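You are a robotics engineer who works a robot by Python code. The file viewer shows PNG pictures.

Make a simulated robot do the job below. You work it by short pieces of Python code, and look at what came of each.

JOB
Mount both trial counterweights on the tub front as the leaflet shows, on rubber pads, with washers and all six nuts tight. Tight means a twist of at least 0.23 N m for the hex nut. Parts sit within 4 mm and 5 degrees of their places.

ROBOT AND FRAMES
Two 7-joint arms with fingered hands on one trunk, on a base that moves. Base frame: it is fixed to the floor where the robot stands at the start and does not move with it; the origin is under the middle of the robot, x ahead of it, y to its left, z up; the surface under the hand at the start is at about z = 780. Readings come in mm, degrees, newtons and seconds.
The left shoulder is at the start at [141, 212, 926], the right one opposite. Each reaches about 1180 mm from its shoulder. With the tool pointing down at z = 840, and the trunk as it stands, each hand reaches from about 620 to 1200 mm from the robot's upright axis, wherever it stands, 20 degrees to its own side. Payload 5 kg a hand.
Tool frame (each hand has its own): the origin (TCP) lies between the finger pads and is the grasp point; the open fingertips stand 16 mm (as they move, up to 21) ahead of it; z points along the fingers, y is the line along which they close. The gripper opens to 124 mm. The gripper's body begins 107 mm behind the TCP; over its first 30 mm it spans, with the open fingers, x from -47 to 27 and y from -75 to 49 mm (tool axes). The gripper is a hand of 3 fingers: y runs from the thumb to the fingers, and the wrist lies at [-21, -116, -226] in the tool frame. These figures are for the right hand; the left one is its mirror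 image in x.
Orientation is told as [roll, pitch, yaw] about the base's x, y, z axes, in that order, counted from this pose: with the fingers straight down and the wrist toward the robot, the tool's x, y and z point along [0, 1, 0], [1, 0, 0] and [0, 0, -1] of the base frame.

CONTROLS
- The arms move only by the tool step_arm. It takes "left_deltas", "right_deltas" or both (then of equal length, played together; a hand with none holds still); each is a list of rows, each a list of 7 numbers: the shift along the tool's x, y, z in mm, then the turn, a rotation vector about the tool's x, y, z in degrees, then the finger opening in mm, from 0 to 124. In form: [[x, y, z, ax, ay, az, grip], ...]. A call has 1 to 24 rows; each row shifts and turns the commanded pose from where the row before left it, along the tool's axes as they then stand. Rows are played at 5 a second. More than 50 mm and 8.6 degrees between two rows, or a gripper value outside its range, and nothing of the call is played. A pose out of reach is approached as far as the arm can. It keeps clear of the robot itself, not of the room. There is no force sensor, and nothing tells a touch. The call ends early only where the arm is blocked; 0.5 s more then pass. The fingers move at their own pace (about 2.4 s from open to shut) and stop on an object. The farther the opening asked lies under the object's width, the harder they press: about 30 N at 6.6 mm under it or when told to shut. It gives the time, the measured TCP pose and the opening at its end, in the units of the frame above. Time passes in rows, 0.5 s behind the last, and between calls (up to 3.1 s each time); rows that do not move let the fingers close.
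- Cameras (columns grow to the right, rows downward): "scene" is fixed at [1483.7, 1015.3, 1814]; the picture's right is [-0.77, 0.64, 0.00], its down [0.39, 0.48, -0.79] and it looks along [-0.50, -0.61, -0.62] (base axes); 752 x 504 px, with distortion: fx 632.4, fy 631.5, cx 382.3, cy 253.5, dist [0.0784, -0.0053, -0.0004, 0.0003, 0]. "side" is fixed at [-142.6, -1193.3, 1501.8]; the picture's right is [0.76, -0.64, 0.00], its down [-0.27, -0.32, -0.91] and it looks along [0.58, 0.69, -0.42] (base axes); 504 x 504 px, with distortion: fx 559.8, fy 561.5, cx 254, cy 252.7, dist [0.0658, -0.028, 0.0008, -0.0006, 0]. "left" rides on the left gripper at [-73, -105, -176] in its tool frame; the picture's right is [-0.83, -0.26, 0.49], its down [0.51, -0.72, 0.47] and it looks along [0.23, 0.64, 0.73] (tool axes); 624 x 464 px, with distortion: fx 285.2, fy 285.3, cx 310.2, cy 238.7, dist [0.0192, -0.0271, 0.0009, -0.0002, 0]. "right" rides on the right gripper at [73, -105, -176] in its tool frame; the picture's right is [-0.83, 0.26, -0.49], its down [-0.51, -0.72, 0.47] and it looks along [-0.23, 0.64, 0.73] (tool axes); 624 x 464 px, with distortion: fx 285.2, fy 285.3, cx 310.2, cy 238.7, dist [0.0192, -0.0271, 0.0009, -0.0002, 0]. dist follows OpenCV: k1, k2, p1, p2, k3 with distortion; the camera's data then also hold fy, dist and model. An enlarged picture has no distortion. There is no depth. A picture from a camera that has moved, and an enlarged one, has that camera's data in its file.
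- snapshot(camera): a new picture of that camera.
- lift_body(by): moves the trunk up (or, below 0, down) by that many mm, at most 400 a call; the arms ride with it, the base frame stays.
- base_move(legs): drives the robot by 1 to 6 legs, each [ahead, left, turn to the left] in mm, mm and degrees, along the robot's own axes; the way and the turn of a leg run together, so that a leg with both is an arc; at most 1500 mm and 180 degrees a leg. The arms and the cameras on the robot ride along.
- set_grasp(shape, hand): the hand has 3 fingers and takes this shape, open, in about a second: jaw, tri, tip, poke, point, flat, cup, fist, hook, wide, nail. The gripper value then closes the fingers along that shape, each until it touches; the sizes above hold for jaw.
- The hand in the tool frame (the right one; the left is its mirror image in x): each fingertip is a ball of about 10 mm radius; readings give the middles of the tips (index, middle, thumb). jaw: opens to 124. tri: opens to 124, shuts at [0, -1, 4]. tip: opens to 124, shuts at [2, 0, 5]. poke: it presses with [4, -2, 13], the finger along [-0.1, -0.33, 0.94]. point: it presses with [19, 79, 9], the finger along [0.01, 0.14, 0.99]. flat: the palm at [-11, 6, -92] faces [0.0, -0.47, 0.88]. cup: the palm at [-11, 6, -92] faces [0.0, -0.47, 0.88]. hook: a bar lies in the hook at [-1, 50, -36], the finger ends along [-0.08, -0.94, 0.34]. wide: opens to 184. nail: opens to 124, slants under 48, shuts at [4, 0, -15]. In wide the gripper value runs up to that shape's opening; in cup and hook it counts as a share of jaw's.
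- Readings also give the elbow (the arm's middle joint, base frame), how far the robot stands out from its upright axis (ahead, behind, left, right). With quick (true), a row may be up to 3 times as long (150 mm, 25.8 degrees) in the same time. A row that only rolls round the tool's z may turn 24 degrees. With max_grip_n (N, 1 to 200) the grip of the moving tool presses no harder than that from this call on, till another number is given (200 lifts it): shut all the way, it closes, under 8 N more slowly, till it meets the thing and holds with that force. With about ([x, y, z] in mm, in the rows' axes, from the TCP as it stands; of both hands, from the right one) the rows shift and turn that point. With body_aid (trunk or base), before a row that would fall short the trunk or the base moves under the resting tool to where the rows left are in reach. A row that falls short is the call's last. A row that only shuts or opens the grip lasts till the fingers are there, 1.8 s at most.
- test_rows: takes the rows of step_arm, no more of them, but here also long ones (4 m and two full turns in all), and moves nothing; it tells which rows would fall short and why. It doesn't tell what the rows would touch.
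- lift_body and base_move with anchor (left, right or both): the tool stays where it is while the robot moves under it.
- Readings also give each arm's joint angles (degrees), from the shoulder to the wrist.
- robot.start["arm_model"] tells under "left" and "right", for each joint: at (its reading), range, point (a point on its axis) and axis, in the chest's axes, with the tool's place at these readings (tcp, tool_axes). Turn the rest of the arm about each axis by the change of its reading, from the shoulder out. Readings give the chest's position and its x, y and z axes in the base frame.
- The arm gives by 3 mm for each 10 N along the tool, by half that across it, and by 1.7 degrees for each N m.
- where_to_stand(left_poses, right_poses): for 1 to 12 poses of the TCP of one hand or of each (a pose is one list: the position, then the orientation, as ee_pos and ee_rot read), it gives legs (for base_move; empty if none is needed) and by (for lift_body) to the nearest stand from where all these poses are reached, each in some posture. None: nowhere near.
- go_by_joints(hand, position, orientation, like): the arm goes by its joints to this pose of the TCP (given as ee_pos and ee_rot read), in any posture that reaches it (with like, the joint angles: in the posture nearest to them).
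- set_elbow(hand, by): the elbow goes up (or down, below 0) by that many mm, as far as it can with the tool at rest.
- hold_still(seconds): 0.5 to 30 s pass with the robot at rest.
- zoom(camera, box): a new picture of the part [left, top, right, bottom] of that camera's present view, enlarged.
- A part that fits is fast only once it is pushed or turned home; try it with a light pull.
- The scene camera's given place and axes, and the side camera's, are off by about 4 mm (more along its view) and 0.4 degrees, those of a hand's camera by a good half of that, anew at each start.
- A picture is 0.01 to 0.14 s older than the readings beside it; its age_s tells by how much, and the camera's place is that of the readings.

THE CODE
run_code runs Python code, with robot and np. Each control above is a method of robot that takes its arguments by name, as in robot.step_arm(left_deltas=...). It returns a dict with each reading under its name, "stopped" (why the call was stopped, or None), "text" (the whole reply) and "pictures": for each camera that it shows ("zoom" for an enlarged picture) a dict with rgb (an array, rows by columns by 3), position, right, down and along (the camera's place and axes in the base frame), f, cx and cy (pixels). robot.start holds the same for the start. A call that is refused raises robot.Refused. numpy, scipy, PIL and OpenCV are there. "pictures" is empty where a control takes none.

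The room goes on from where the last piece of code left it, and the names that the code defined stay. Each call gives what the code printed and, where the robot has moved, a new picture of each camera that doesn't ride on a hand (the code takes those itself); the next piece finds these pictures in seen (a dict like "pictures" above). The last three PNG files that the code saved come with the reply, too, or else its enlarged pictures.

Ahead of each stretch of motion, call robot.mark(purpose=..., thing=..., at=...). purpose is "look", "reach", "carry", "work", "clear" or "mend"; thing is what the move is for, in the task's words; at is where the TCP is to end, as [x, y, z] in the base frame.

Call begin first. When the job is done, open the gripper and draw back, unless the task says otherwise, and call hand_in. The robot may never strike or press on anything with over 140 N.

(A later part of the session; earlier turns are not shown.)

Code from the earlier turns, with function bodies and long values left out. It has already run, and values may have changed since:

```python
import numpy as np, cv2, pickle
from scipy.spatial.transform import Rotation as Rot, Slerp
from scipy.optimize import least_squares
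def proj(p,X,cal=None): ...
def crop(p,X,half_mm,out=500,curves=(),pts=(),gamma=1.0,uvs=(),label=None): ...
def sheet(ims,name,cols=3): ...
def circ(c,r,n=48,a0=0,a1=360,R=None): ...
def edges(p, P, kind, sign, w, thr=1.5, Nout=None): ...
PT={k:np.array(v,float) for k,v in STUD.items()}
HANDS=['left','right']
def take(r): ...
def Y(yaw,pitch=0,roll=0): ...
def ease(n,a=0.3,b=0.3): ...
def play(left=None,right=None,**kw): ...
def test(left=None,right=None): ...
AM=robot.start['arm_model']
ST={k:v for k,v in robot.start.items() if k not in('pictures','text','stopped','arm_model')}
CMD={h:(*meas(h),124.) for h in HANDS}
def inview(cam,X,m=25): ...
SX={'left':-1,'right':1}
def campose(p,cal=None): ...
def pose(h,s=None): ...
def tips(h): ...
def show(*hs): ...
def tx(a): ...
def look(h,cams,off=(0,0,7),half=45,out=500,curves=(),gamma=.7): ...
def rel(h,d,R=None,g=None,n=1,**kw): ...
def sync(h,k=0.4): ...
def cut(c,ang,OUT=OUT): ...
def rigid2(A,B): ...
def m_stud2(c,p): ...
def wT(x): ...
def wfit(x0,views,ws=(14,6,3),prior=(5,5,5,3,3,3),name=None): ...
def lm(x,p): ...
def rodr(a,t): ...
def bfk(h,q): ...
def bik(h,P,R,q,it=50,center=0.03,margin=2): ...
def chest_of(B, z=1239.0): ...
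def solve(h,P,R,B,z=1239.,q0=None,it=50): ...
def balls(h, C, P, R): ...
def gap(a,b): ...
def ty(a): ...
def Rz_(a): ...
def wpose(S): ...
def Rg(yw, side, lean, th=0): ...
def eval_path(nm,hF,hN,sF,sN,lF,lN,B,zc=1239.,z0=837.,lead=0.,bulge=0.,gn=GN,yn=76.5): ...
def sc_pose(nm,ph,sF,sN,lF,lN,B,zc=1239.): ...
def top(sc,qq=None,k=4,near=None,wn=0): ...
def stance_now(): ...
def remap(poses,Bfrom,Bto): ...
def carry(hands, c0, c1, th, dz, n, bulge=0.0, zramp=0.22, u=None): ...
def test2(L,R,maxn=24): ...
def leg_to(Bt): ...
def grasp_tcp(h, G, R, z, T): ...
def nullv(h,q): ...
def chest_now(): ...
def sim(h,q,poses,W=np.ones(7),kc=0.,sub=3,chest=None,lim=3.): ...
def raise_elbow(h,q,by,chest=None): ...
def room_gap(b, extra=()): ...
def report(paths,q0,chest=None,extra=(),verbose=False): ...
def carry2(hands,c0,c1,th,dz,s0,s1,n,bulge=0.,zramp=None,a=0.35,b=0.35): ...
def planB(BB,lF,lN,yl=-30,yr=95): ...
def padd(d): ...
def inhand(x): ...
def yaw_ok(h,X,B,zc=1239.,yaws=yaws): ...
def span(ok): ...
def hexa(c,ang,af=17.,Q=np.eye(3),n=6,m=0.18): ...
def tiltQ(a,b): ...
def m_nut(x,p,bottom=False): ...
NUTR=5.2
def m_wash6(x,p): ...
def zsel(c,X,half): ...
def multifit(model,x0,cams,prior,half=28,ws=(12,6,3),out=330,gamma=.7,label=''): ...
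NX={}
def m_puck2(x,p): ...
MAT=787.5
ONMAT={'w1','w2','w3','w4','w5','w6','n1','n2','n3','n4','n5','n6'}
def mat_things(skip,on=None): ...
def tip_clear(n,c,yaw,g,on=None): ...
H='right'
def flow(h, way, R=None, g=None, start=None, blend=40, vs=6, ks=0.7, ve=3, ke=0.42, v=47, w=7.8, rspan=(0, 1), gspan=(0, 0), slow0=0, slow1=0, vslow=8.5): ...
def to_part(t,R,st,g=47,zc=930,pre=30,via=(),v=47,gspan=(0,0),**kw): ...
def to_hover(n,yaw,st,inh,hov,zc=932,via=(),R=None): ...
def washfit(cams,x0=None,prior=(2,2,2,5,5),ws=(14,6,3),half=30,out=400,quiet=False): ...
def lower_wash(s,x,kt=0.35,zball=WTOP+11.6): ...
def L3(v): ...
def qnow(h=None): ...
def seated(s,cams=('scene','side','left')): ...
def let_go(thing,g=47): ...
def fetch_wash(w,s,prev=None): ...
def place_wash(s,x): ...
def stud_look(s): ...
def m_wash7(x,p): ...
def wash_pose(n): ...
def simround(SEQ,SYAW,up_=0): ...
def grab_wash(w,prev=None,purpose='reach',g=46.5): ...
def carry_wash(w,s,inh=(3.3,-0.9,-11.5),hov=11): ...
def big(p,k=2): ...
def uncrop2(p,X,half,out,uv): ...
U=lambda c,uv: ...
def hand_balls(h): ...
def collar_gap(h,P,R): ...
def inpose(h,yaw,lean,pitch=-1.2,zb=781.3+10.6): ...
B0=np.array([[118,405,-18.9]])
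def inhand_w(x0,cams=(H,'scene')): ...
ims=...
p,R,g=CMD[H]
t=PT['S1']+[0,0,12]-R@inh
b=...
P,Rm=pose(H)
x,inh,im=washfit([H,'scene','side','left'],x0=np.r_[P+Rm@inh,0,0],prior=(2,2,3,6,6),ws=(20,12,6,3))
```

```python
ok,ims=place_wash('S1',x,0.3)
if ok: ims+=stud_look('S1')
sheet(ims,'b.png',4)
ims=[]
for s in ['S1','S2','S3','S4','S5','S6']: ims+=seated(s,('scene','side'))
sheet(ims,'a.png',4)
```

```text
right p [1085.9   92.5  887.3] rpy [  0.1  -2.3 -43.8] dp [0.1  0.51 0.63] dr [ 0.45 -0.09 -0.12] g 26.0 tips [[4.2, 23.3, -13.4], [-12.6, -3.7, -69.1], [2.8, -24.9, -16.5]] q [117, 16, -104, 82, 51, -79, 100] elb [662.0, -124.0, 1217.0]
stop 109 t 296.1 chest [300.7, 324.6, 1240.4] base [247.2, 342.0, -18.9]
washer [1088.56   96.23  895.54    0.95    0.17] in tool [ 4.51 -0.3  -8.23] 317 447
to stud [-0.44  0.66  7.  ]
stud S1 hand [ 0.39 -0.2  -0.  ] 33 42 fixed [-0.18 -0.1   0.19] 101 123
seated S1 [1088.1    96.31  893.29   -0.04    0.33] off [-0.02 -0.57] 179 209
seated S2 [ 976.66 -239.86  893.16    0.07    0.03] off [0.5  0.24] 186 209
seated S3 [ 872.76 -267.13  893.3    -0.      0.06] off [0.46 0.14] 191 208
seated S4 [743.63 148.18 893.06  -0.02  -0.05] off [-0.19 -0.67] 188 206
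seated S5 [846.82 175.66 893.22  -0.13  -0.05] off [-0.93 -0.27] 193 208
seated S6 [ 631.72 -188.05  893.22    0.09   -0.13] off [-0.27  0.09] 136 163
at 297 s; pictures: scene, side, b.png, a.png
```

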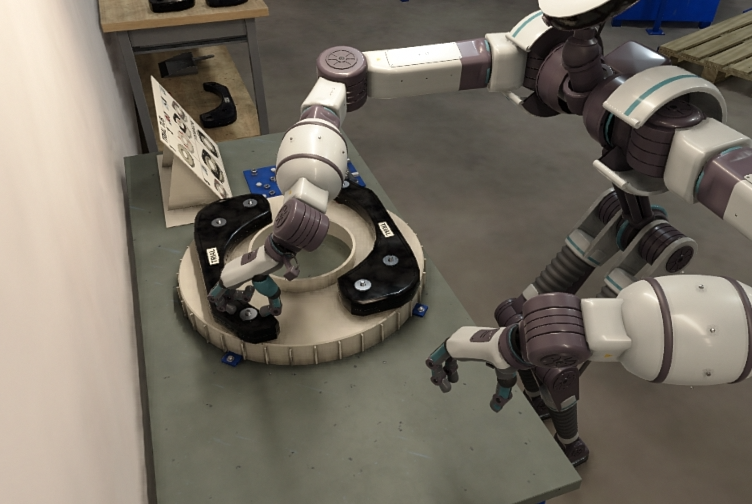

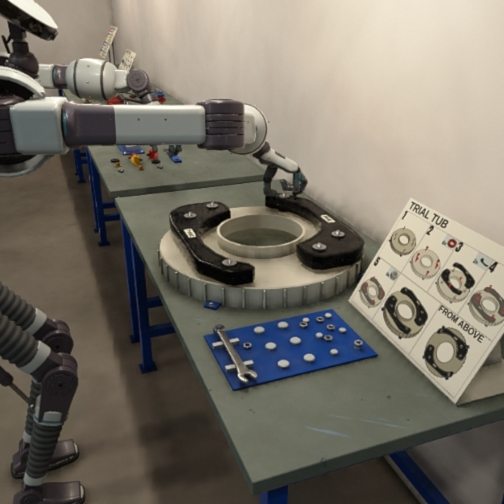

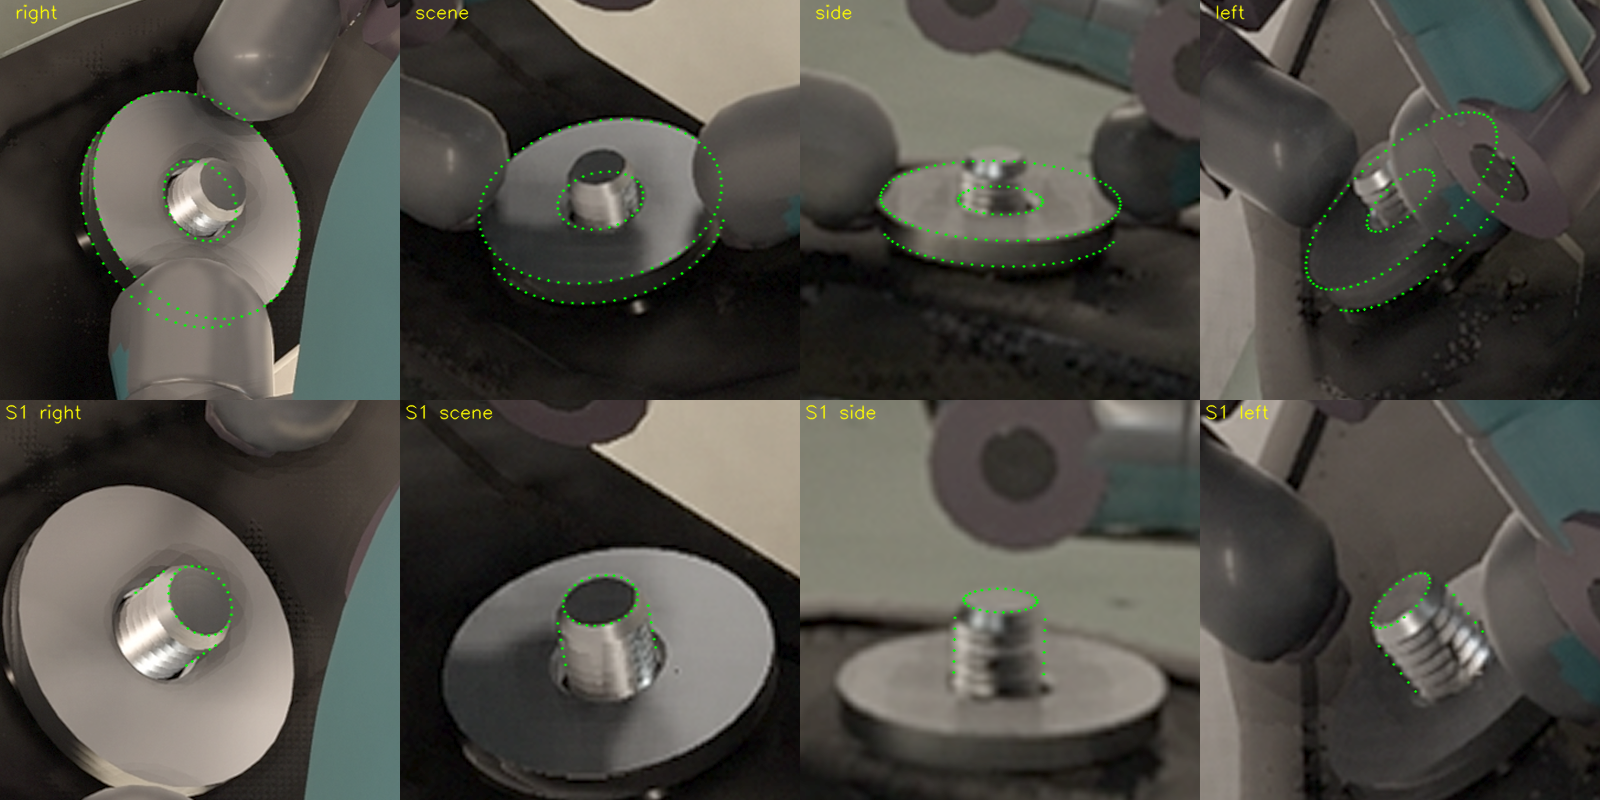

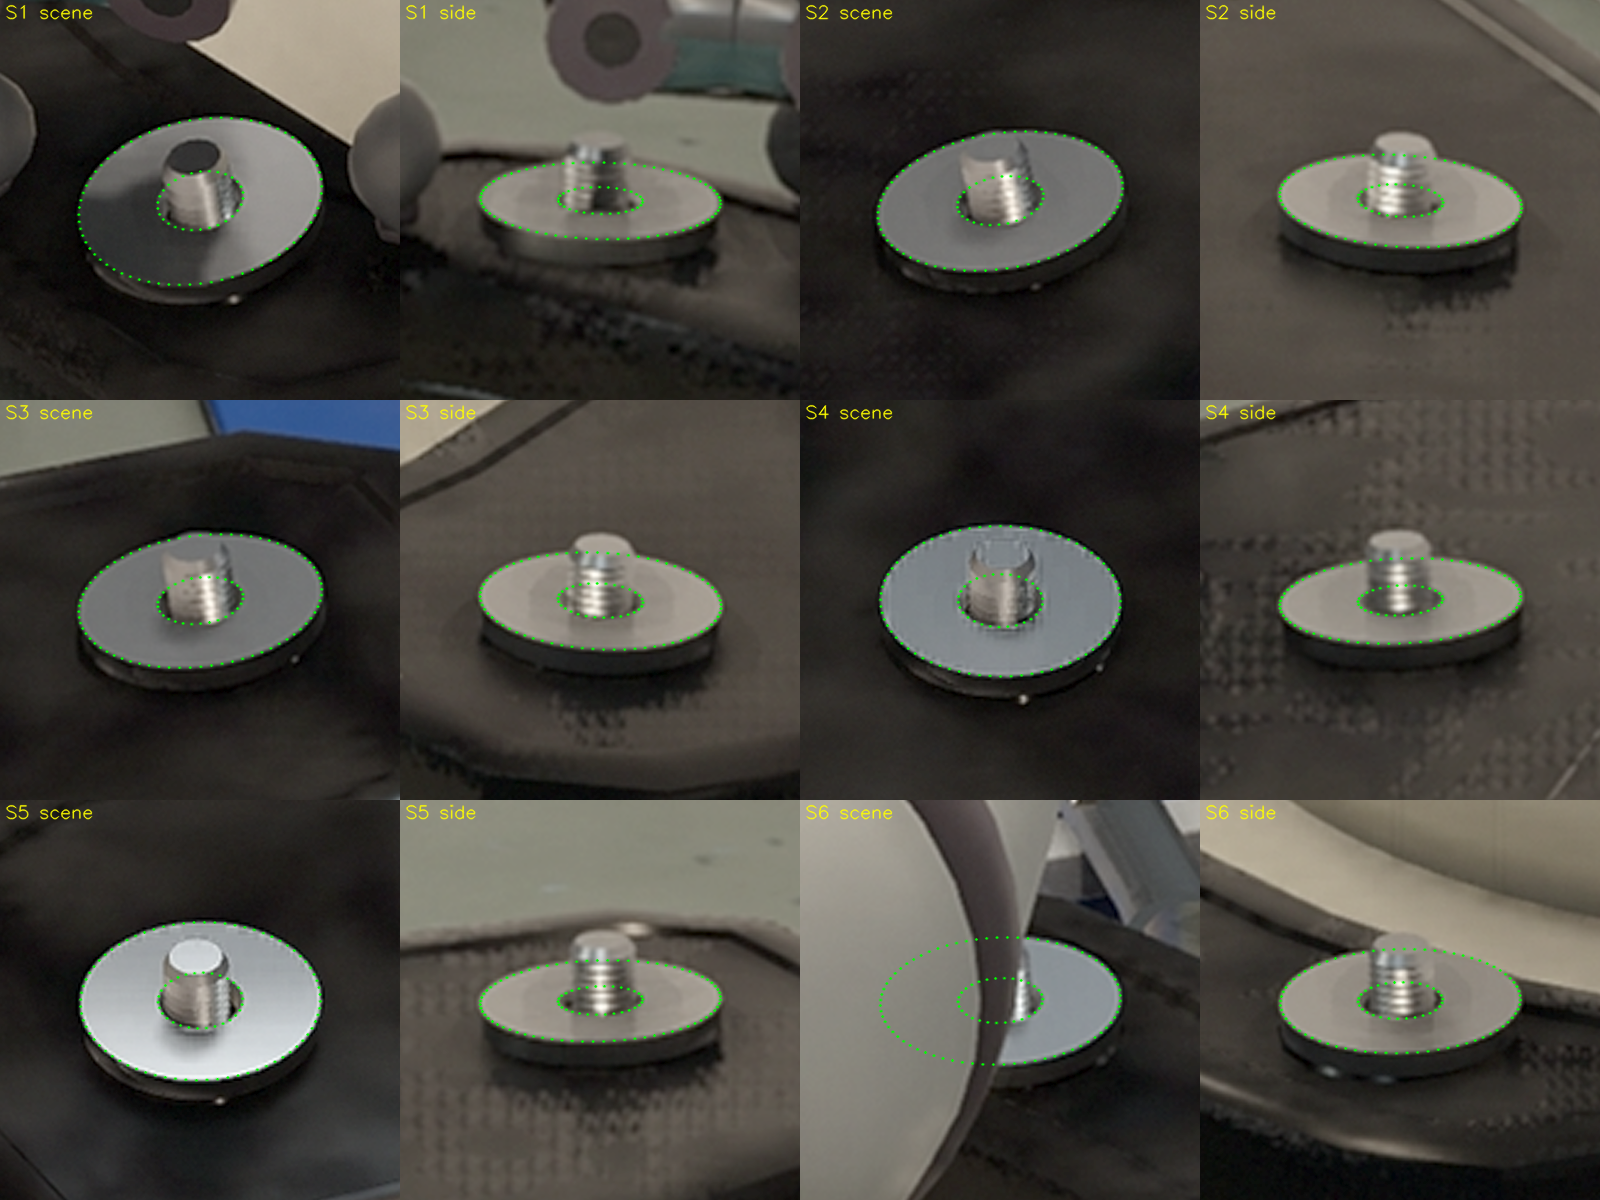

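```python
ims=[]
for n in sorted(NX):
    x,info,im=multifit(lambda x,p:m_nut(x,p,True),NX[n],['scene','side'],(1,1,.1,4,.3,.3),half=20,ws=(5,3),out=260,label=n); print(n,x,x-NX[n],info['inl'],info['n']); ims+=im
sheet(ims,'a.png',6)
def sweep(X,y0,y1,step=8,R1=np.eye(3),off=(5,-1,-13)):
    n=int(np.ceil(abs(y1-y0)/step)); return [(np.asarray(X)-(Y(y)@R1)@np.array(off,float),Y(y)@R1,0) for y in np.linspace(y0,y1,n+1)[1:]]
for s in ['S1','S2','S3','S4','S5','S6']:
    X=PT[s]+[0,0,6]; out=[]
    for y0 in (150,120,90,60,30):
        st=sweep(X,y0+1,y0)[-1]; b=to_hover(s,y0,(np.array([700,-450,783.]),Y(-10),0),np.array([5,-1,-13.]),6); 
        q0=solve(H,np.array([700,-450,783.]),Y(-10),B0,1238.,q0=np.array([[115,80,-115,95,90,-35,10.]]),it=60)[0][0]
        o=sim(H,q0,b); e0=max(k[2] for k in o); sw=sweep(X,y0,y0-320); o2=sim(H,o[-1][0],sw); rg=np.array(AM[H]['range'])
        bad=[i for i,k in enumerate(o2) if k[2]>0.5 or np.minimum(k[0]-rg[:,0],rg[:,1]-k[0]).min()<2.5 or (i and abs(k[0]-o2[i-1][0]).max()>20)]
        out.append('%d(e%.0f)->%d'%(y0,e0,y0-8*(bad[0] if bad else len(o2))))
    print(s,out)
```

```text
n1 [ 728.81 -413.1   795.24   -0.02   -0.07   -0.15] [ 0.02  0.27 -0.3   0.3   0.06 -0.11] 155 173
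n2 [ 722.19 -452.8   795.18   -0.6     0.61   -0.14] [ 0.08  0.21 -0.44  0.25  1.14 -0.1 ] 164 173
n3 [ 681.62 -404.06  795.41   19.34    0.07   -0.29] [ 0.07 -0.1   0.04  1.4   0.07 -0.1 ] 99 131
n4 [ 684.56 -479.82  795.19  -10.06   -0.19   -0.13] [ 0.13  0.26 -0.36 -0.15  0.09 -0.11] 154 171
n5 [ 711.63 -544.19  803.22   10.68   -0.88   -1.82] [ 0.32  0.4  -0.36 -0.11  0.12 -1.76] 134 168
n6 [ 524.98 -385.33  796.32   19.67    0.12   -0.11] [-0.73 -0.74  0.58  0.17  0.08 -0.06] 80 92
S1 ['150(e23)->150', '120(e10)->-136', '90(e0)->-142', '60(e0)->-140', '30(e0)->-138']
S2 ['150(e7)->150', '120(e3)->112', '90(e0)->-174', '60(e0)->-172', '30(e0)->-178']
S3 ['150(e0)->-154', '120(e0)->-152', '90(e0)->-150', '60(e0)->-156', '30(e0)->-154']
S4 ['150(e0)->-82', '120(e0)->-80', '90(e0)->-22', '60(e0)->-76', '30(e0)->-82']
S5 ['150(e0)->-90', '120(e0)->-96', '90(e0)->-94', '60(e0)->-92', '30(e0)->-90']
S6 ['150(e0)->-122', '120(e0)->-120', '90(e0)->-118', '60(e0)->-84', '30(e0)->-82']
at 297 s; pictures: a.png
```

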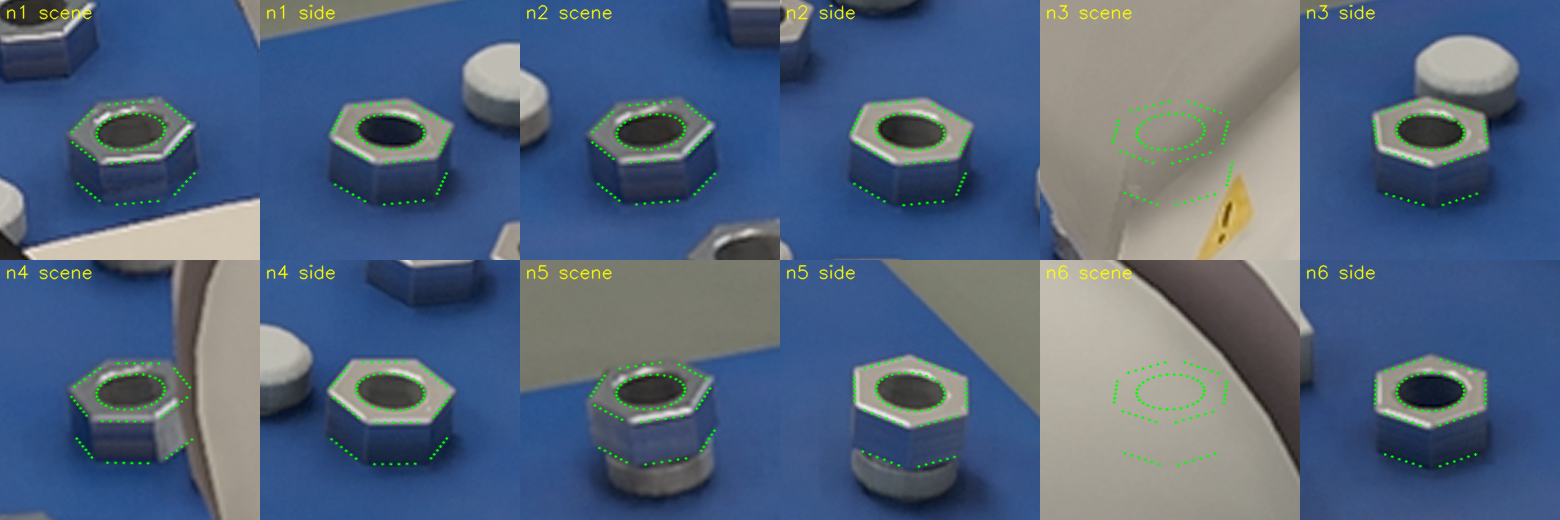

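```python
open('lib11.py','w').write('''
NLEV=tx(-4.); NMID=np.array([4.4,-1.0,-15.3])
NYAW=dict(n1=-120.2,n2=-0.7,n3=-42.,n4=-10.,n5=-49.2,n6=-100.5)
def nut_pose(n,dz=0.):
    R=Y(NYAW[n]-2.5)@NLEV; c=np.array(NX[n][:3]); c[2]=(MAT+10.3 if n!='n5' else 803.4+1.5)+dz
    return c-R@NMID,R
def nutfit(x0,cams,prior=(2,2,2,8,6,6),ws=(14,6,3),half=24,out=400,bottom=False,quiet=False,label=''):
    x,info,ims=multifit(lambda x,p:m_nut(x,p,bottom),np.array(x0,float),cams,prior,half=half,ws=ws,out=out,label=label); P,R=pose(H); inh=(x[:3]-P)@R
    if not quiet: print('nut',x,'in tool',inh,info['inl'],info['n'])
    return x,inh,ims
def yaw_of(R): return np.degrees(np.arctan2(-R[0,0],R[1,0]))
def reach_nut(n,g=27,via=()):
    t,R=nut_pose(n,2.0); a=to_part(t,R,CMD[H],g=g,via=via,gspan=(0.08,0.1)); print('go',len(a),report({H:a},{H:qnow()})); tt=test(right=a)
    if 'every row' not in tt: print(tt); return None,[]
    robot.mark(purpose='reach',thing='hex nut',at=L3(t-[0,0,2])); r=play(right=a); show(H)
    x,inh,ims=nutfit(NX[n],[H],prior=(2,2,.05,5,.2,.2)); return x,ims
def pinch_nut(n,x):
    p,R,g=CMD[H]; P,Rm=pose(H); c=np.r_[x[:2],(MAT+10.3 if n!='n5' else 803.4+1.5)]; d=c-(P+Rm@NMID); print('correct',d)
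    if np.linalg.norm(d[:2])>3: print('OFF'); return None,None,[]
    play(right=[(p+d,R,g)]*2+[(p+d,R,0)]*3,max_grip_n=5); show(H)
    return nutfit(x,[H,'scene','side'],prior=(2,2,.7,10,3,3))
''')
exec(open('lib11.py').read())
sync(H,0.6); x,ims=reach_nut('n2')
if ims: sheet(ims+look(H,['right','scene','side'],off=(4,-1,-13),half=45,out=400),'a.png',4)
```

```text
go 23  | right margin 30 (j3) room 152 dq 13.8 err 0.0 end [116, 79, -117, 87, 106, -21, -20]
right p [ 724.  -458.2  787.2] rpy [-0.2 -3.8 -3.2] dp [ 0.06 -0.68  2.61] dr [-0.21  0.2   0.01] g 27.1 tips [[4.6, 22.6, -15.1], [-13.3, -5.0, -56.8], [2.7, -24.4, -15.9]] q [115, 79, -115, 87, 105, -22, -19] elb [218.0, -359.0, 1211.0]
stop 111 t 302.1 chest [300.6, 324.7, 1240.1] base [247.1, 342.0, -18.9]
nut [ 722.22 -452.06  795.62   -1.02   -0.59   -0.09] in tool [ 5.99 -1.54 -8.55] 60 68
at 302 s; pictures: scene, side, a.png
```

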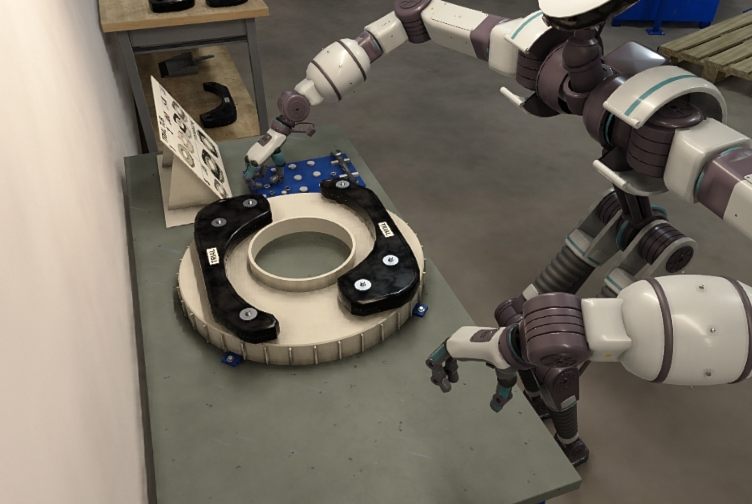

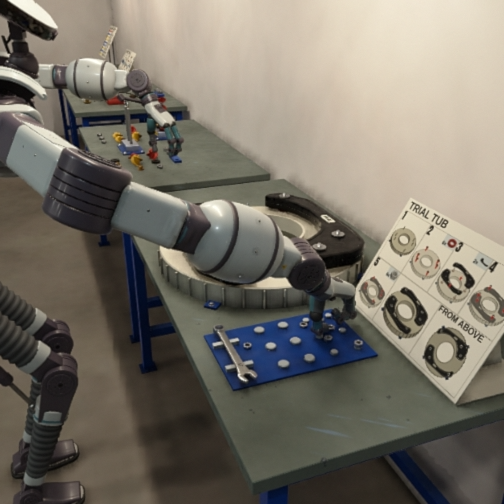

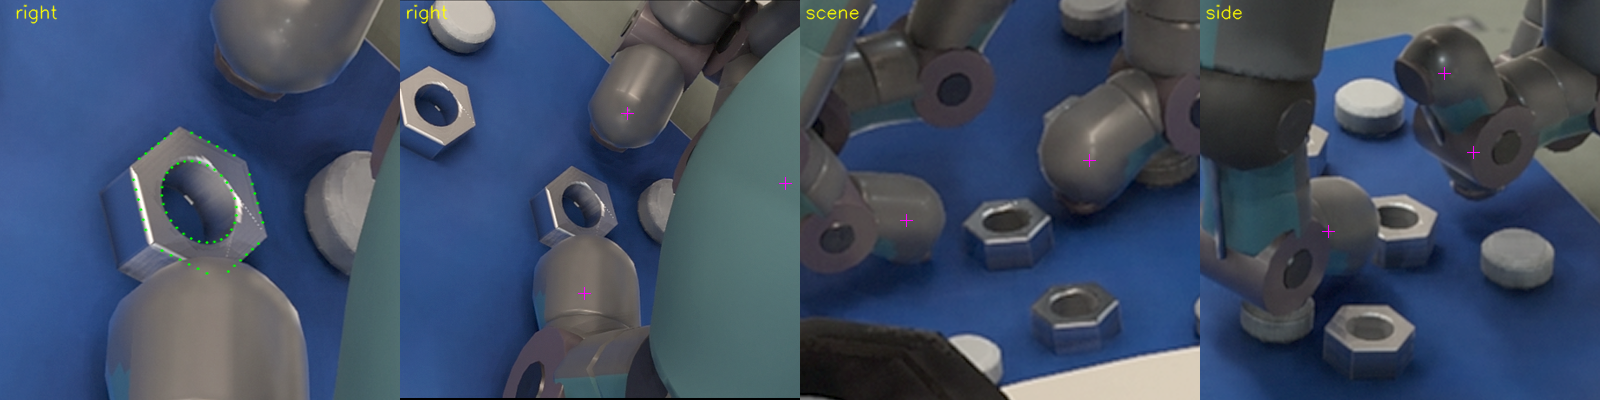

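```python
x,inh,ims=pinch_nut('n2',x); sheet(ims,'a.png',3); print(tips(H))
```

```text
correct [-0.01  1.57 -4.6 ]
right p [ 724.  -456.5  784.7] rpy [-0.3 -3.7 -3.2] dp [ 0.1  -0.51  4.69] dr [-0.26  0.29  0.02] g 9.7 tips [[6.1, 13.8, -13.7], [-13.7, -3.7, -65.8], [2.7, -18.0, -17.1]] q [115, 79, -115, 87, 104, -22, -19] elb [217.0, -360.0, 1208.0]
stop 112 t 304.5 chest [300.3, 325.0, 1240.1] base [247.1, 342.0, -18.9]
nut [ 722.6  -452.35  795.05   -0.94    1.51    1.25] in tool [  3.98  -0.97 -10.47] 106 159
[[ 737.22 -451.01  799.23]
 [ 715.32 -469.38  850.18]
 [ 705.13 -452.63  800.57]]
at 305 s; pictures: scene, side, a.png
```

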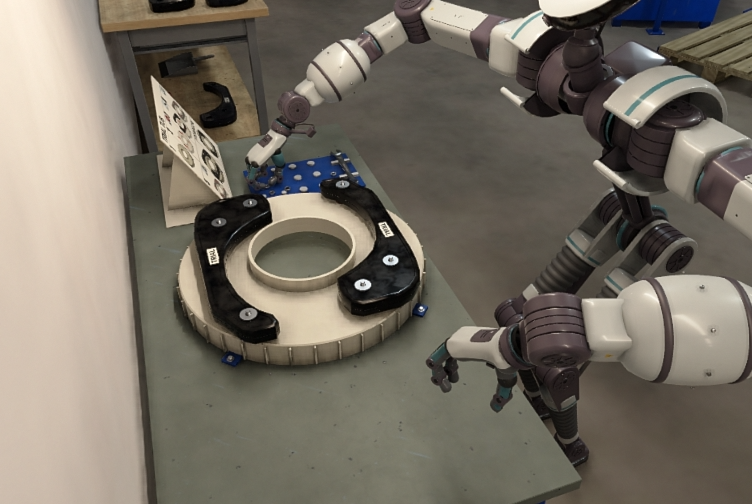

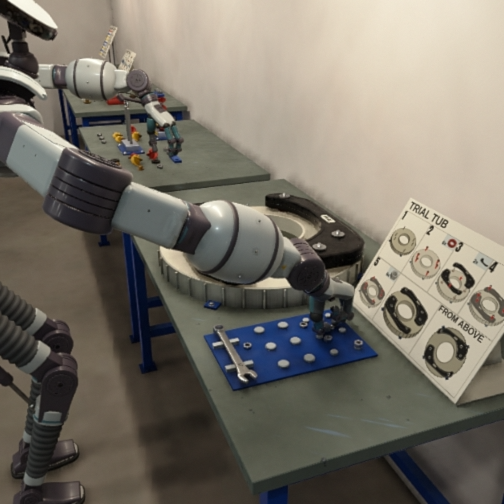

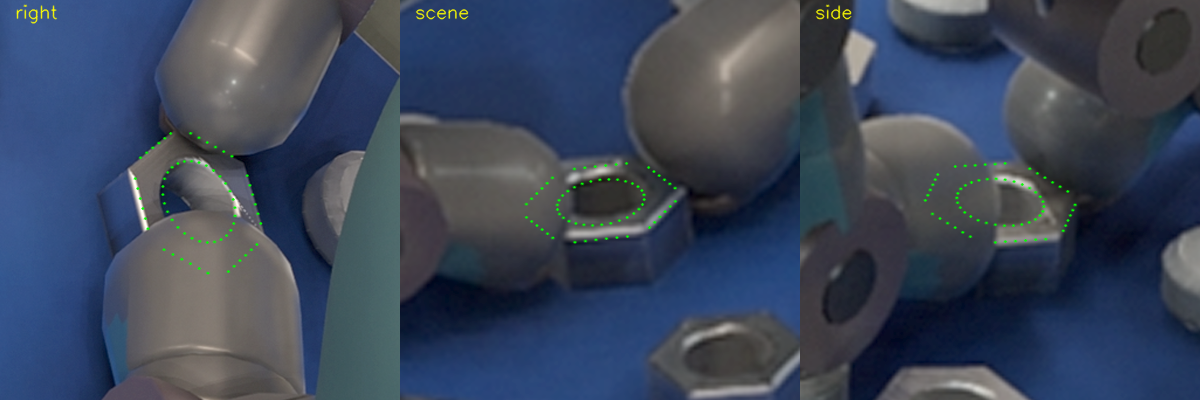

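```python
robot.mark(purpose='carry',thing='hex nut',at=L3(PT['S3']+[0,0,-4]))
play(right=rel(H,[0,0,20],n=3,v=8,a=0.3,b=0.1)); show(H); P,Rm=pose(H); x0=x.copy(); x0[:3]=P+Rm@inh
x,inh,ims=nutfit(x0,[H,'scene','side'],prior=(2,2,2,10,5,5),bottom=True,out=500); sheet(ims,'a.png',3)
```

```text
right p [ 723.5 -456.   802.5] rpy [-0.3 -4.  -3.2] dp [-0.4  -0.08  2.48] dr [-0.28  0.06 -0.02] g 7.9 tips [[5.2, 13.2, -13.8], [-12.4, -4.2, -68.9], [2.6, -18.8, -16.3]] q [116, 80, -114, 88, 102, -24, -17] elb [208.0, -357.0, 1214.0]
stop 113 t 305.6 chest [300.8, 324.4, 1240.1] base [247.1, 342.0, -18.9]
Traceback (most recent call last):
  File "code128", line 4, in <module>
    x,inh,ims=nutfit(x0,[H,'scene','side'],prior=(2,2,2,10,5,5),bottom=True,out=500); sheet(ims,'a.png',3)
              ~~~~~~^^^^^^^^^^^^^^^^^^^^^^^^^^^^^^^^^^^^^^^^^^^^^^^^^^^^^^^^^^^^^^^^
ValueError: could not broadcast input array from shape (218,) into shape (224,)
at 306 s; pictures: scene, side, 1210_zoom.png, 1211_zoom.png, 1212_zoom.png
```

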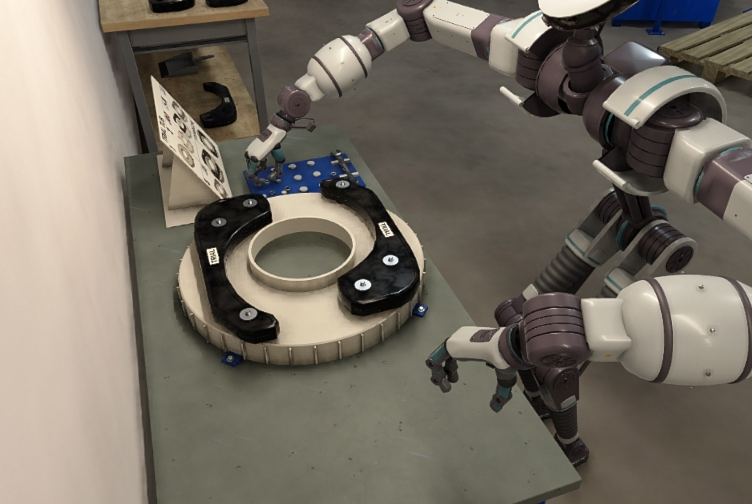

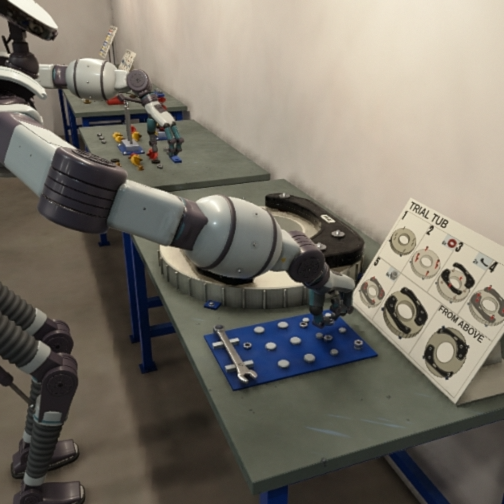

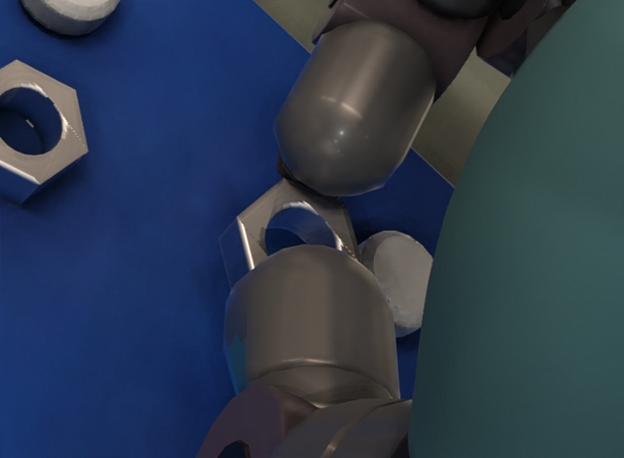

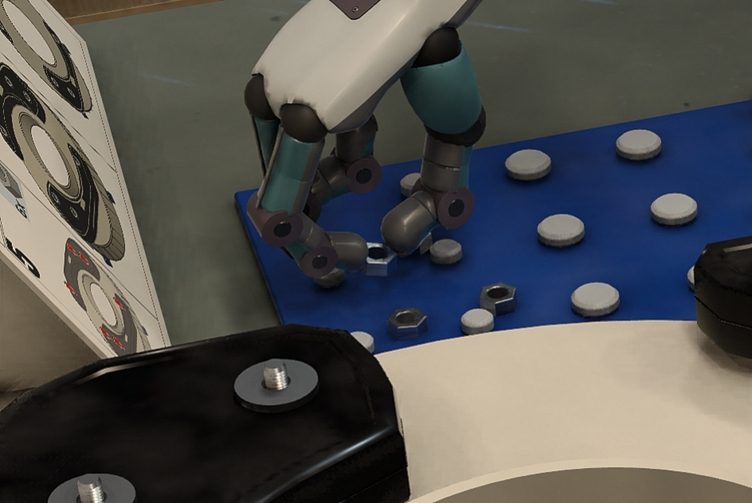

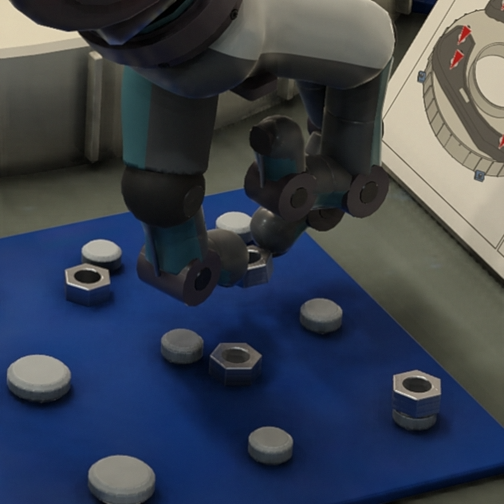

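```python
open('lib11.py','a').write('''
def finger_balls(h=None):
    h=h or H; T=np.array(ST[h+'_fingertips'],float); g=np.clip(ST[h+'_grip_width'],0,124); L=[]
    def seg(a,ra,b,rb,n=6):
        for t in np.linspace(0,1,n): L.append(np.r_[np.array(a)*(1-t)+np.array(b)*t,ra*(1-t)+rb*t])
    ai=np.radians(np.interp(g,[0,47,92,124],[14,48,60,75])); at=np.radians(np.interp(g,[0,47,92,124],[18,42,60,75])); s=SX[h]
    di=T[0]+20*np.array([0,np.cos(ai),-np.sin(ai)]); dt=T[2]+26*np.array([-.08*s,-np.cos(at),-np.sin(at)])
    pi=np.array([7*s,np.interp(g,[0,47,124],[46.5,54,66]),-44.]); mt=np.array([-4.5*s,np.interp(g,[0,47,124],[-50,-62,-70]),-66.])
    seg(T[0],9.8,di,10.5); seg(di,13,pi,12); seg(pi,13,(12*s,36,-97),13); seg(T[2],10.2,dt,11); seg(dt,14,mt,13); seg(mt,14,(13*s,-36,-117),17)
    md=np.array([-14*s,np.interp(g,[0,47],[-2,6]),np.interp(g,[0,47],[-47,-37])]); mp=np.array([-16*s,np.interp(g,[0,47],[33,42]),-38.])
    seg(T[1],9.5,md,13); seg(md,13,mp,13); seg(mp,12,(-18*s,40,-97),13)
    L=np.array(L); P,R=pose(h); return P+L[:,:3]@R.T,L[:,3]
def visible(p,X,balls_):
    o,_=campose(p); C,r=balls_; v=o-X; D=np.linalg.norm(v,axis=1,keepdims=True); v=v/D
    w=C[None]-X[:,None]; t=np.clip(np.einsum('nkj,nj->nk',w,v),0,None); d=np.linalg.norm(w-t[...,None]*v[:,None],axis=-1)
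    return (d>r+0.3).all(1)
def nut_curves(x,p,x0):
    c=np.array(x[:3]); Q=tiltQ(x[4],x[5]); o,_=campose(p); v=tiltQ(x0[4],x0[5]).T@(o-x0[:3]); az=np.degrees(np.arctan2(v[1],v[0]))
    out=[(circ(c-Q[:,2]*0.25,NUTR,36,R=Q),circ([0,0,0],1,36,R=Q))]+hexa(c-Q[:,2]*0.3,x[3],16.9,Q,n=7,m=.12)
    face=[np.cos(np.radians(x0[3]+60*k-az))>0.12 for k in range(6)]
    out+=[e for e,f in zip(hexa(c-Q[:,2]*7.85,x[3],16.9,Q,n=7,m=.12),face) if f]
    for k in range(6):
        if face[k] or face[(k+1)%6]:
            a=np.radians(x[3]+30+60*k); u=np.array([np.cos(a),np.sin(a),0]); P=9.72*u+np.linspace(-1.2,-6.8,5)[:,None]*np.array([0,0,1.])
            out.append((c+P@Q.T,np.tile(Q@np.cross(v,[0,0,1.])/np.linalg.norm(v),(5,1))))
    return out
def nutfit(x0,cams,prior=(2,2,2,8,6,6),ws=(14,6,3),half=24,out=400,quiet=False,label='',**kw):
    x=np.array(x0,float); x00=x.copy(); cams=[c for c in cams if inview(c,x[:3],0)]; ps=[zsel(c,x[:3],half+8) for c in cams]; B=finger_balls()
    for w in ws:
        xr=x.copy(); E=[]
        for p in ps:
            Ep=[]
            for P,N in nut_curves(xr,p,xr):
                uv,n,ok=edges(p,P,'gray',0,w if p['cam'] in HANDS else max(3,w*0.6),1.5,N); Ep.append((uv,n,ok&visible(p,P,B)))
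            E.append(Ep)
        def res(y):
            r=[((proj(p,c[0])-e[0])*e[1]).sum(1)[e[2]]*(0.6 if p['cam']==H else 1) for p,Ep in zip(ps,E) for c,e in zip(nut_curves(y,p,xr),Ep)]
            return np.concatenate(r+[(y-x00)/np.array(prior,float)])
        s=least_squares(res,x,loss='cauchy',f_scale=max(0.6,w/6)); x=s.x
    P,R=pose(H); inh=(x[:3]-P)@R; n=len(s.fun); inl=int((abs(s.fun)<1).sum()); ims=[]
    for p in ps:
        C=np.concatenate([c[0] for c in nut_curves(x,p,x)]); C=C[visible(p,C,B)]
        ims.append(crop(p,x[:3]-[0,0,4],half,out,curves=[C] if len(C) else [],gamma=.7,label=label+' '+p['cam']))
    if not quiet: print('nut',x,'in tool',inh,'ang-yaw %.1f'%((x[3]-yaw_of(R)+30)%60-30),inl,n)
    NQ[0]=inl/max(n,1); return x,inh,ims
NQ=[0]
''')
exec(open('lib11.py').read())
x,inh,ims=nutfit(x0,[H,'scene','side'],prior=(2,2,2,10,5,5),out=500); sheet(ims,'a.png',3)
```

```text
nut [ 720.48 -451.62  810.93   -0.24   -5.72   -4.01] in tool [ 4.19 -2.69 -8.67] ang-yaw 3.0 166 203
at 306 s; pictures: a.png
```

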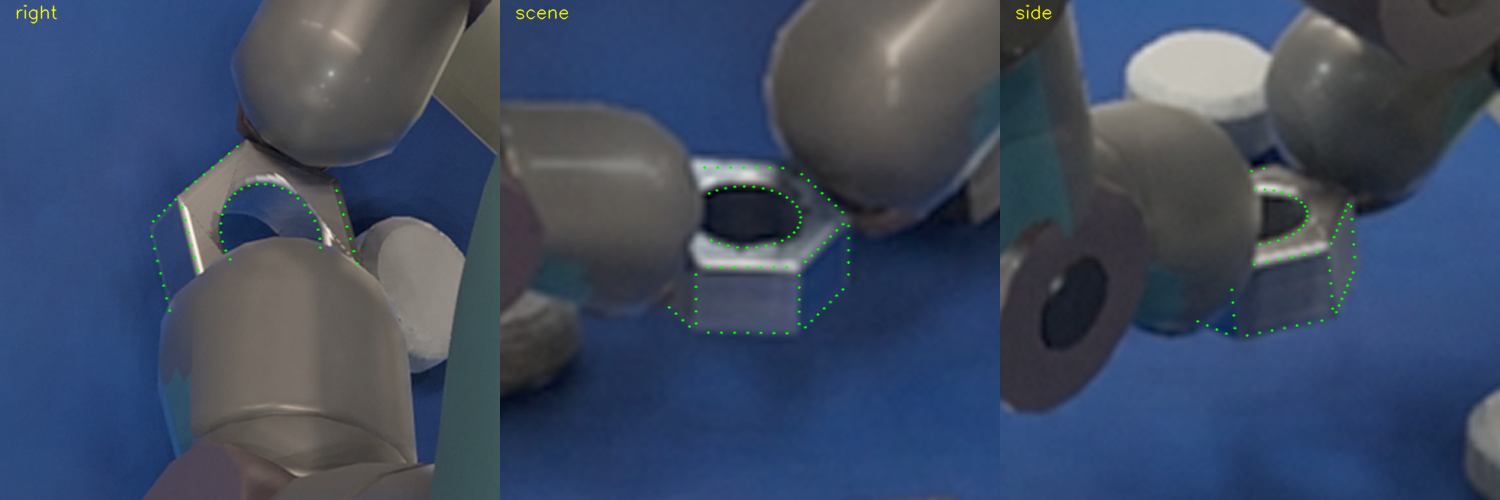

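```python
open('lib11.py','a').write('''
def nut_in_tool(x):
    P,R=pose(H); return (np.array(x[:3])-P)@R, R.T@tiltQ(x[4],x[5])@Rz_(x[3])
def nut_from_tool(c,Q):
    P,R=pose(H); W=R@Q; n=W[:,2]; ax=np.cross([0,0,1.],n); tv=ax/max(np.linalg.norm(ax),1e-9)*np.degrees(np.arccos(np.clip(n[2],-1,1)))
    Z=tiltQ(tv[0],tv[1]).T@W; return np.r_[P+R@c,np.degrees(np.arctan2(Z[1,0],Z[0,0])),tv[:2]]
def level_R(Q,yaw):
    # hand orientation with this heading in which the held nut's axis is upright
    R=Y(yaw); n=R@Q[:,2]; ax=np.cross(n,[0,0,1.]); return Rot.from_rotvec(ax/max(np.linalg.norm(ax),1e-9)*np.arccos(np.clip(n[2],-1,1))).as_matrix()@R
def carry_nut(s,yaw,c,Q,hov=13,via=(),zc=918,v=24,slow0=0,go=True,w=5.5):
    p,R0_,g=CMD[H]; R=level_R(Q,yaw); t=PT[s]+[0,0,hov]-R@c
    b=flow(H,[[p[0],p[1],zc],*via,[t[0],t[1],max(zc,t[2]+8)],t],R,blend=[55]+[70]*len(via)+[12],vs=5,ks=0.3,ve=3.5,ke=0.33,v=v,w=w,rspan=(0.12,0.93),slow0=slow0)
    print('carry',len(b),report({H:b},{H:qnow()})); tt=test(right=b)
    if 'every row' not in tt: print(tt); return None,[]
    if not go: return b,[]
    robot.mark(purpose='carry',thing='hex nut',at=L3(t-[0,0,6])); play(right=b); show(H)
    x,inh,ims=nutfit(nut_from_tool(c,Q),[H,'scene','side','left'],prior=(2,2,2,10,5,5)); print('to stud',PT[s]-x[:3]); return x,ims
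''')
exec(open('lib11.py').read())
sync(H,0.5); NC,NQ_=nut_in_tool(x); ONMAT.discard('n2')
x,ims=carry_nut('S3',100,NC,NQ_)
if ims: sheet(ims,'a.png',4)
```

```text
carry 28  | right margin 19 (j6) room 69 dq 9.4 err 0.0 end [117, 42, -103, 55, 131, -94, -107]
right p [ 874.  -264.8  906.9] rpy [  5.4   0.5 100.1] dp [-1.13 -0.73  0.36] dr [-0.11  0.15  0.04] g 9.2 tips [[5.2, 13.2, -13.8], [-12.4, -4.2, -68.9], [2.4, -18.7, -17.1]] q [118, 43, -104, 56, 131, -94, -107] elb [506.0, -284.0, 1214.0]
stop 115 t 311.9 chest [301.1, 323.4, 1236.4] base [247.1, 342.0, -18.9]
nut [ 870.21 -267.78  914.84  101.04    1.53  -19.19] in tool [ 5.01 -2.3  -7.52] ang-yaw 1.0 120 164
to stud [  2.09   0.5  -12.3 ]
at 312 s; pictures: scene, side, a.png
```

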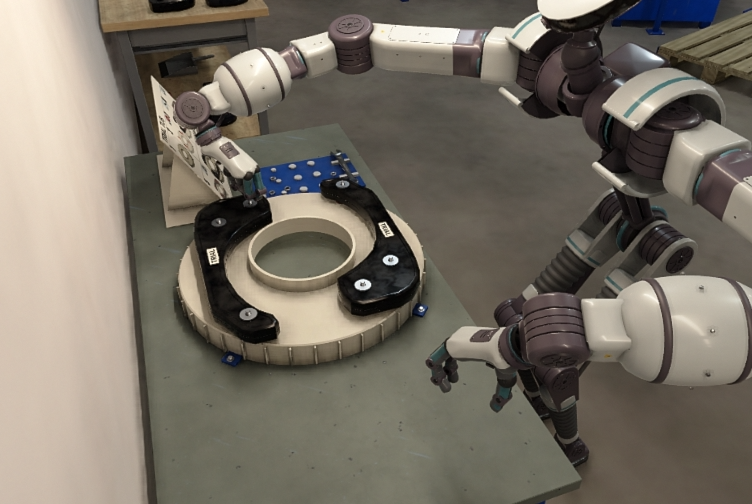

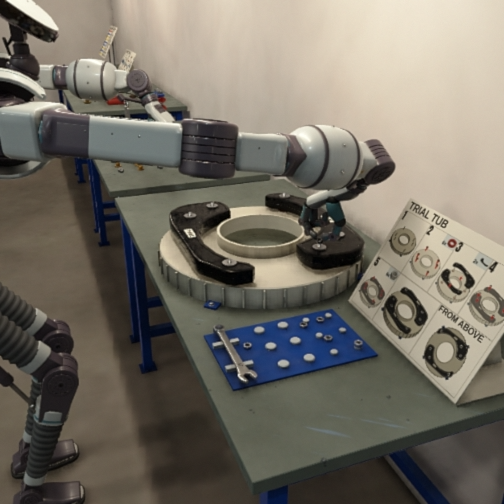

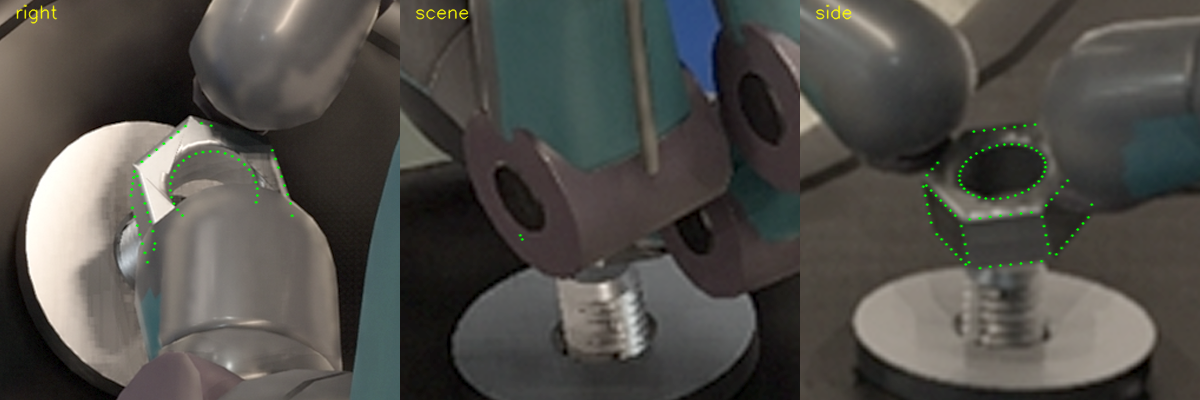

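```python
x,inh,ims=nutfit(x,[H,'scene','side'],prior=(2,2,2,10,10,10),ws=(14,8,5,3),out=640,half=22); print('to stud',PT['S3']-x[:3]); sheet(ims,'a.png',3); print(tips(H), inview('left',x[:3],0))
```

```text
nut [ 870.34 -267.68  914.74  101.75    1.62  -18.57] in tool [ 4.85 -2.22 -7.44] ang-yaw 1.7 125 157
to stud [  1.95   0.4  -12.21]
[[ 867.89 -252.4   920.98]
 [ 893.18 -265.15  974.34]
 [ 876.5  -283.24  924.26]] False
at 312 s; pictures: a.png
```

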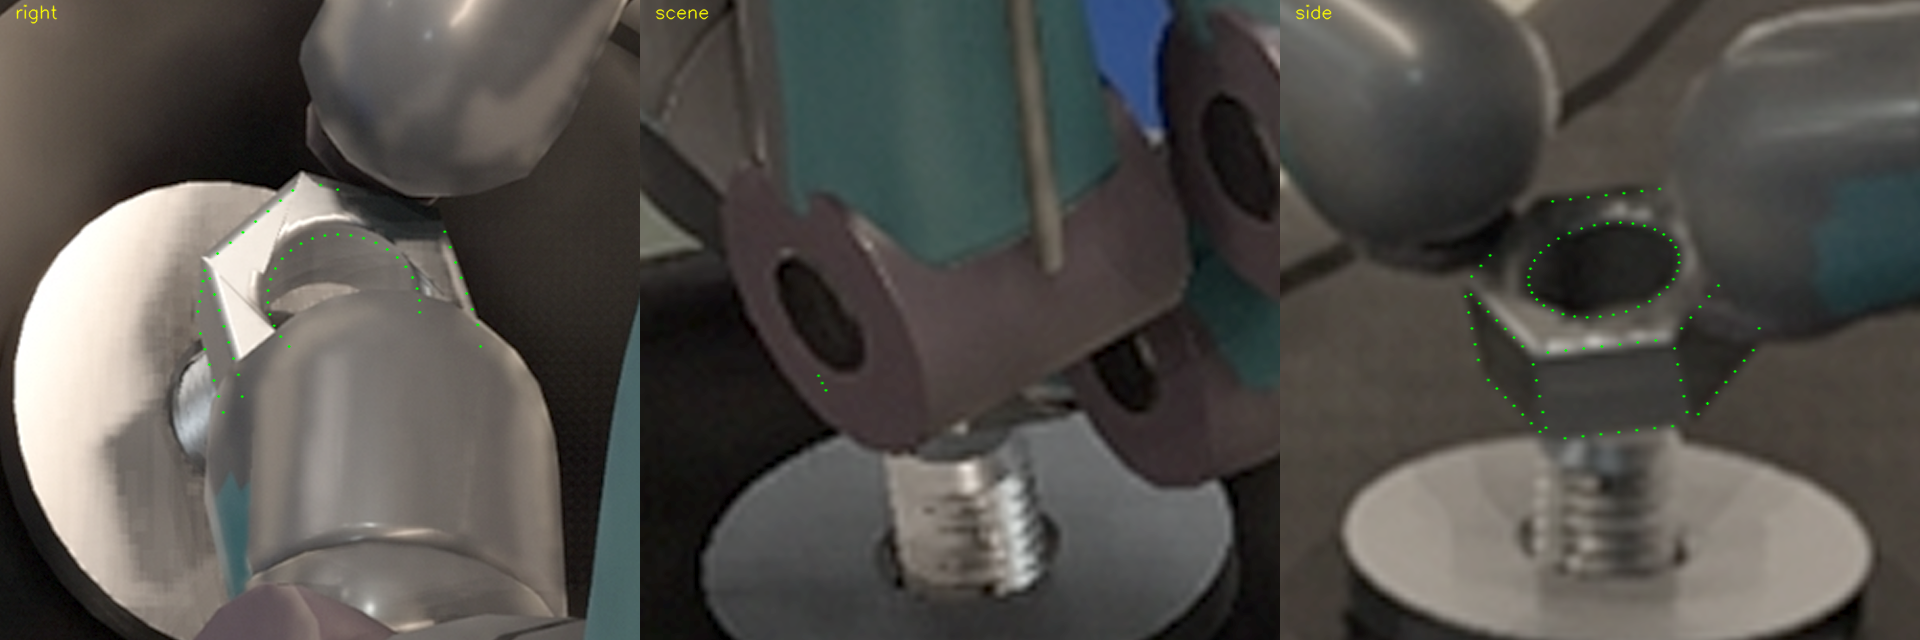

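```python
open('lib11.py','a').write('''
def align_rows(s,x,zb,n=5,kt=1.,dyaw=0.):
    # turn about the nut's lower face centre until it is level; that point goes over the stud, to height zb
    p,R,g=CMD[H]; cb=np.array(x[:3])-8*tiltQ(x[4],x[5])[:,2]; tb=np.r_[PT[s][:2],zb]; out=[]
    for f in ease(n,0.3,0.4):
        Q=Rz_(dyaw*f)@tiltQ(-kt*x[4]*f,-kt*x[5]*f); d=(tb-cb)*[min(1,1.5*f),min(1,1.5*f),f**1.5]; out.append((cb+d+Q@(p-cb),Q@R,g))
    return out
''')
exec(open('lib11.py').read())
NC,NQ_=nut_in_tool(x); b=align_rows('S3',x,904.8,6,dyaw=-10); print(report({H:b},{H:qnow()}),test(right=b))
play(right=b); show(H)
x,inh,ims=nutfit(nut_from_tool(NC,NQ_),[H,'scene','side'],prior=(2,2,2,10,10,10),ws=(14,8,5,3),out=600,half=22); print('to stud',PT['S3']-x[:3]); sheet(ims,'a.png',3)
```

```text
| right margin 6 (j6) room 21 dq 4.9 err 0.0 end [115, 31, -107, 35, 136, -108, -97] every row is in reach
right fingertips at the last pose, as now bent (base frame): [[875.0, -252.0, 920.0], [914.0, -270.0, 962.0], [879.0, -283.0, 921.0]]
right p [ 873.8 -264.3  904.6] rpy [23.7 -1.2 89.9] dp [-0.94  0.04  1.25] dr [-0.05 -0.1   0.04] g 9.2 tips [[5.2, 13.2, -13.8], [-12.4, -4.2, -68.9], [2.4, -18.7, -17.1]] q [114, 31, -106, 34, 135, -108, -98] elb [580.0, -225.0, 1191.0]
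stop 116 t 313.5 chest [299.4, 325.4, 1239.7] base [247.1, 342.0, -18.9]
nut [ 872.98 -267.19  912.27   86.34   -3.8    -5.42] in tool [ 3.89 -2.74 -6.73] ang-yaw -4.1 79 113
to stud [-0.68 -0.08 -9.73]
at 314 s; pictures: scene, side, a.png
```

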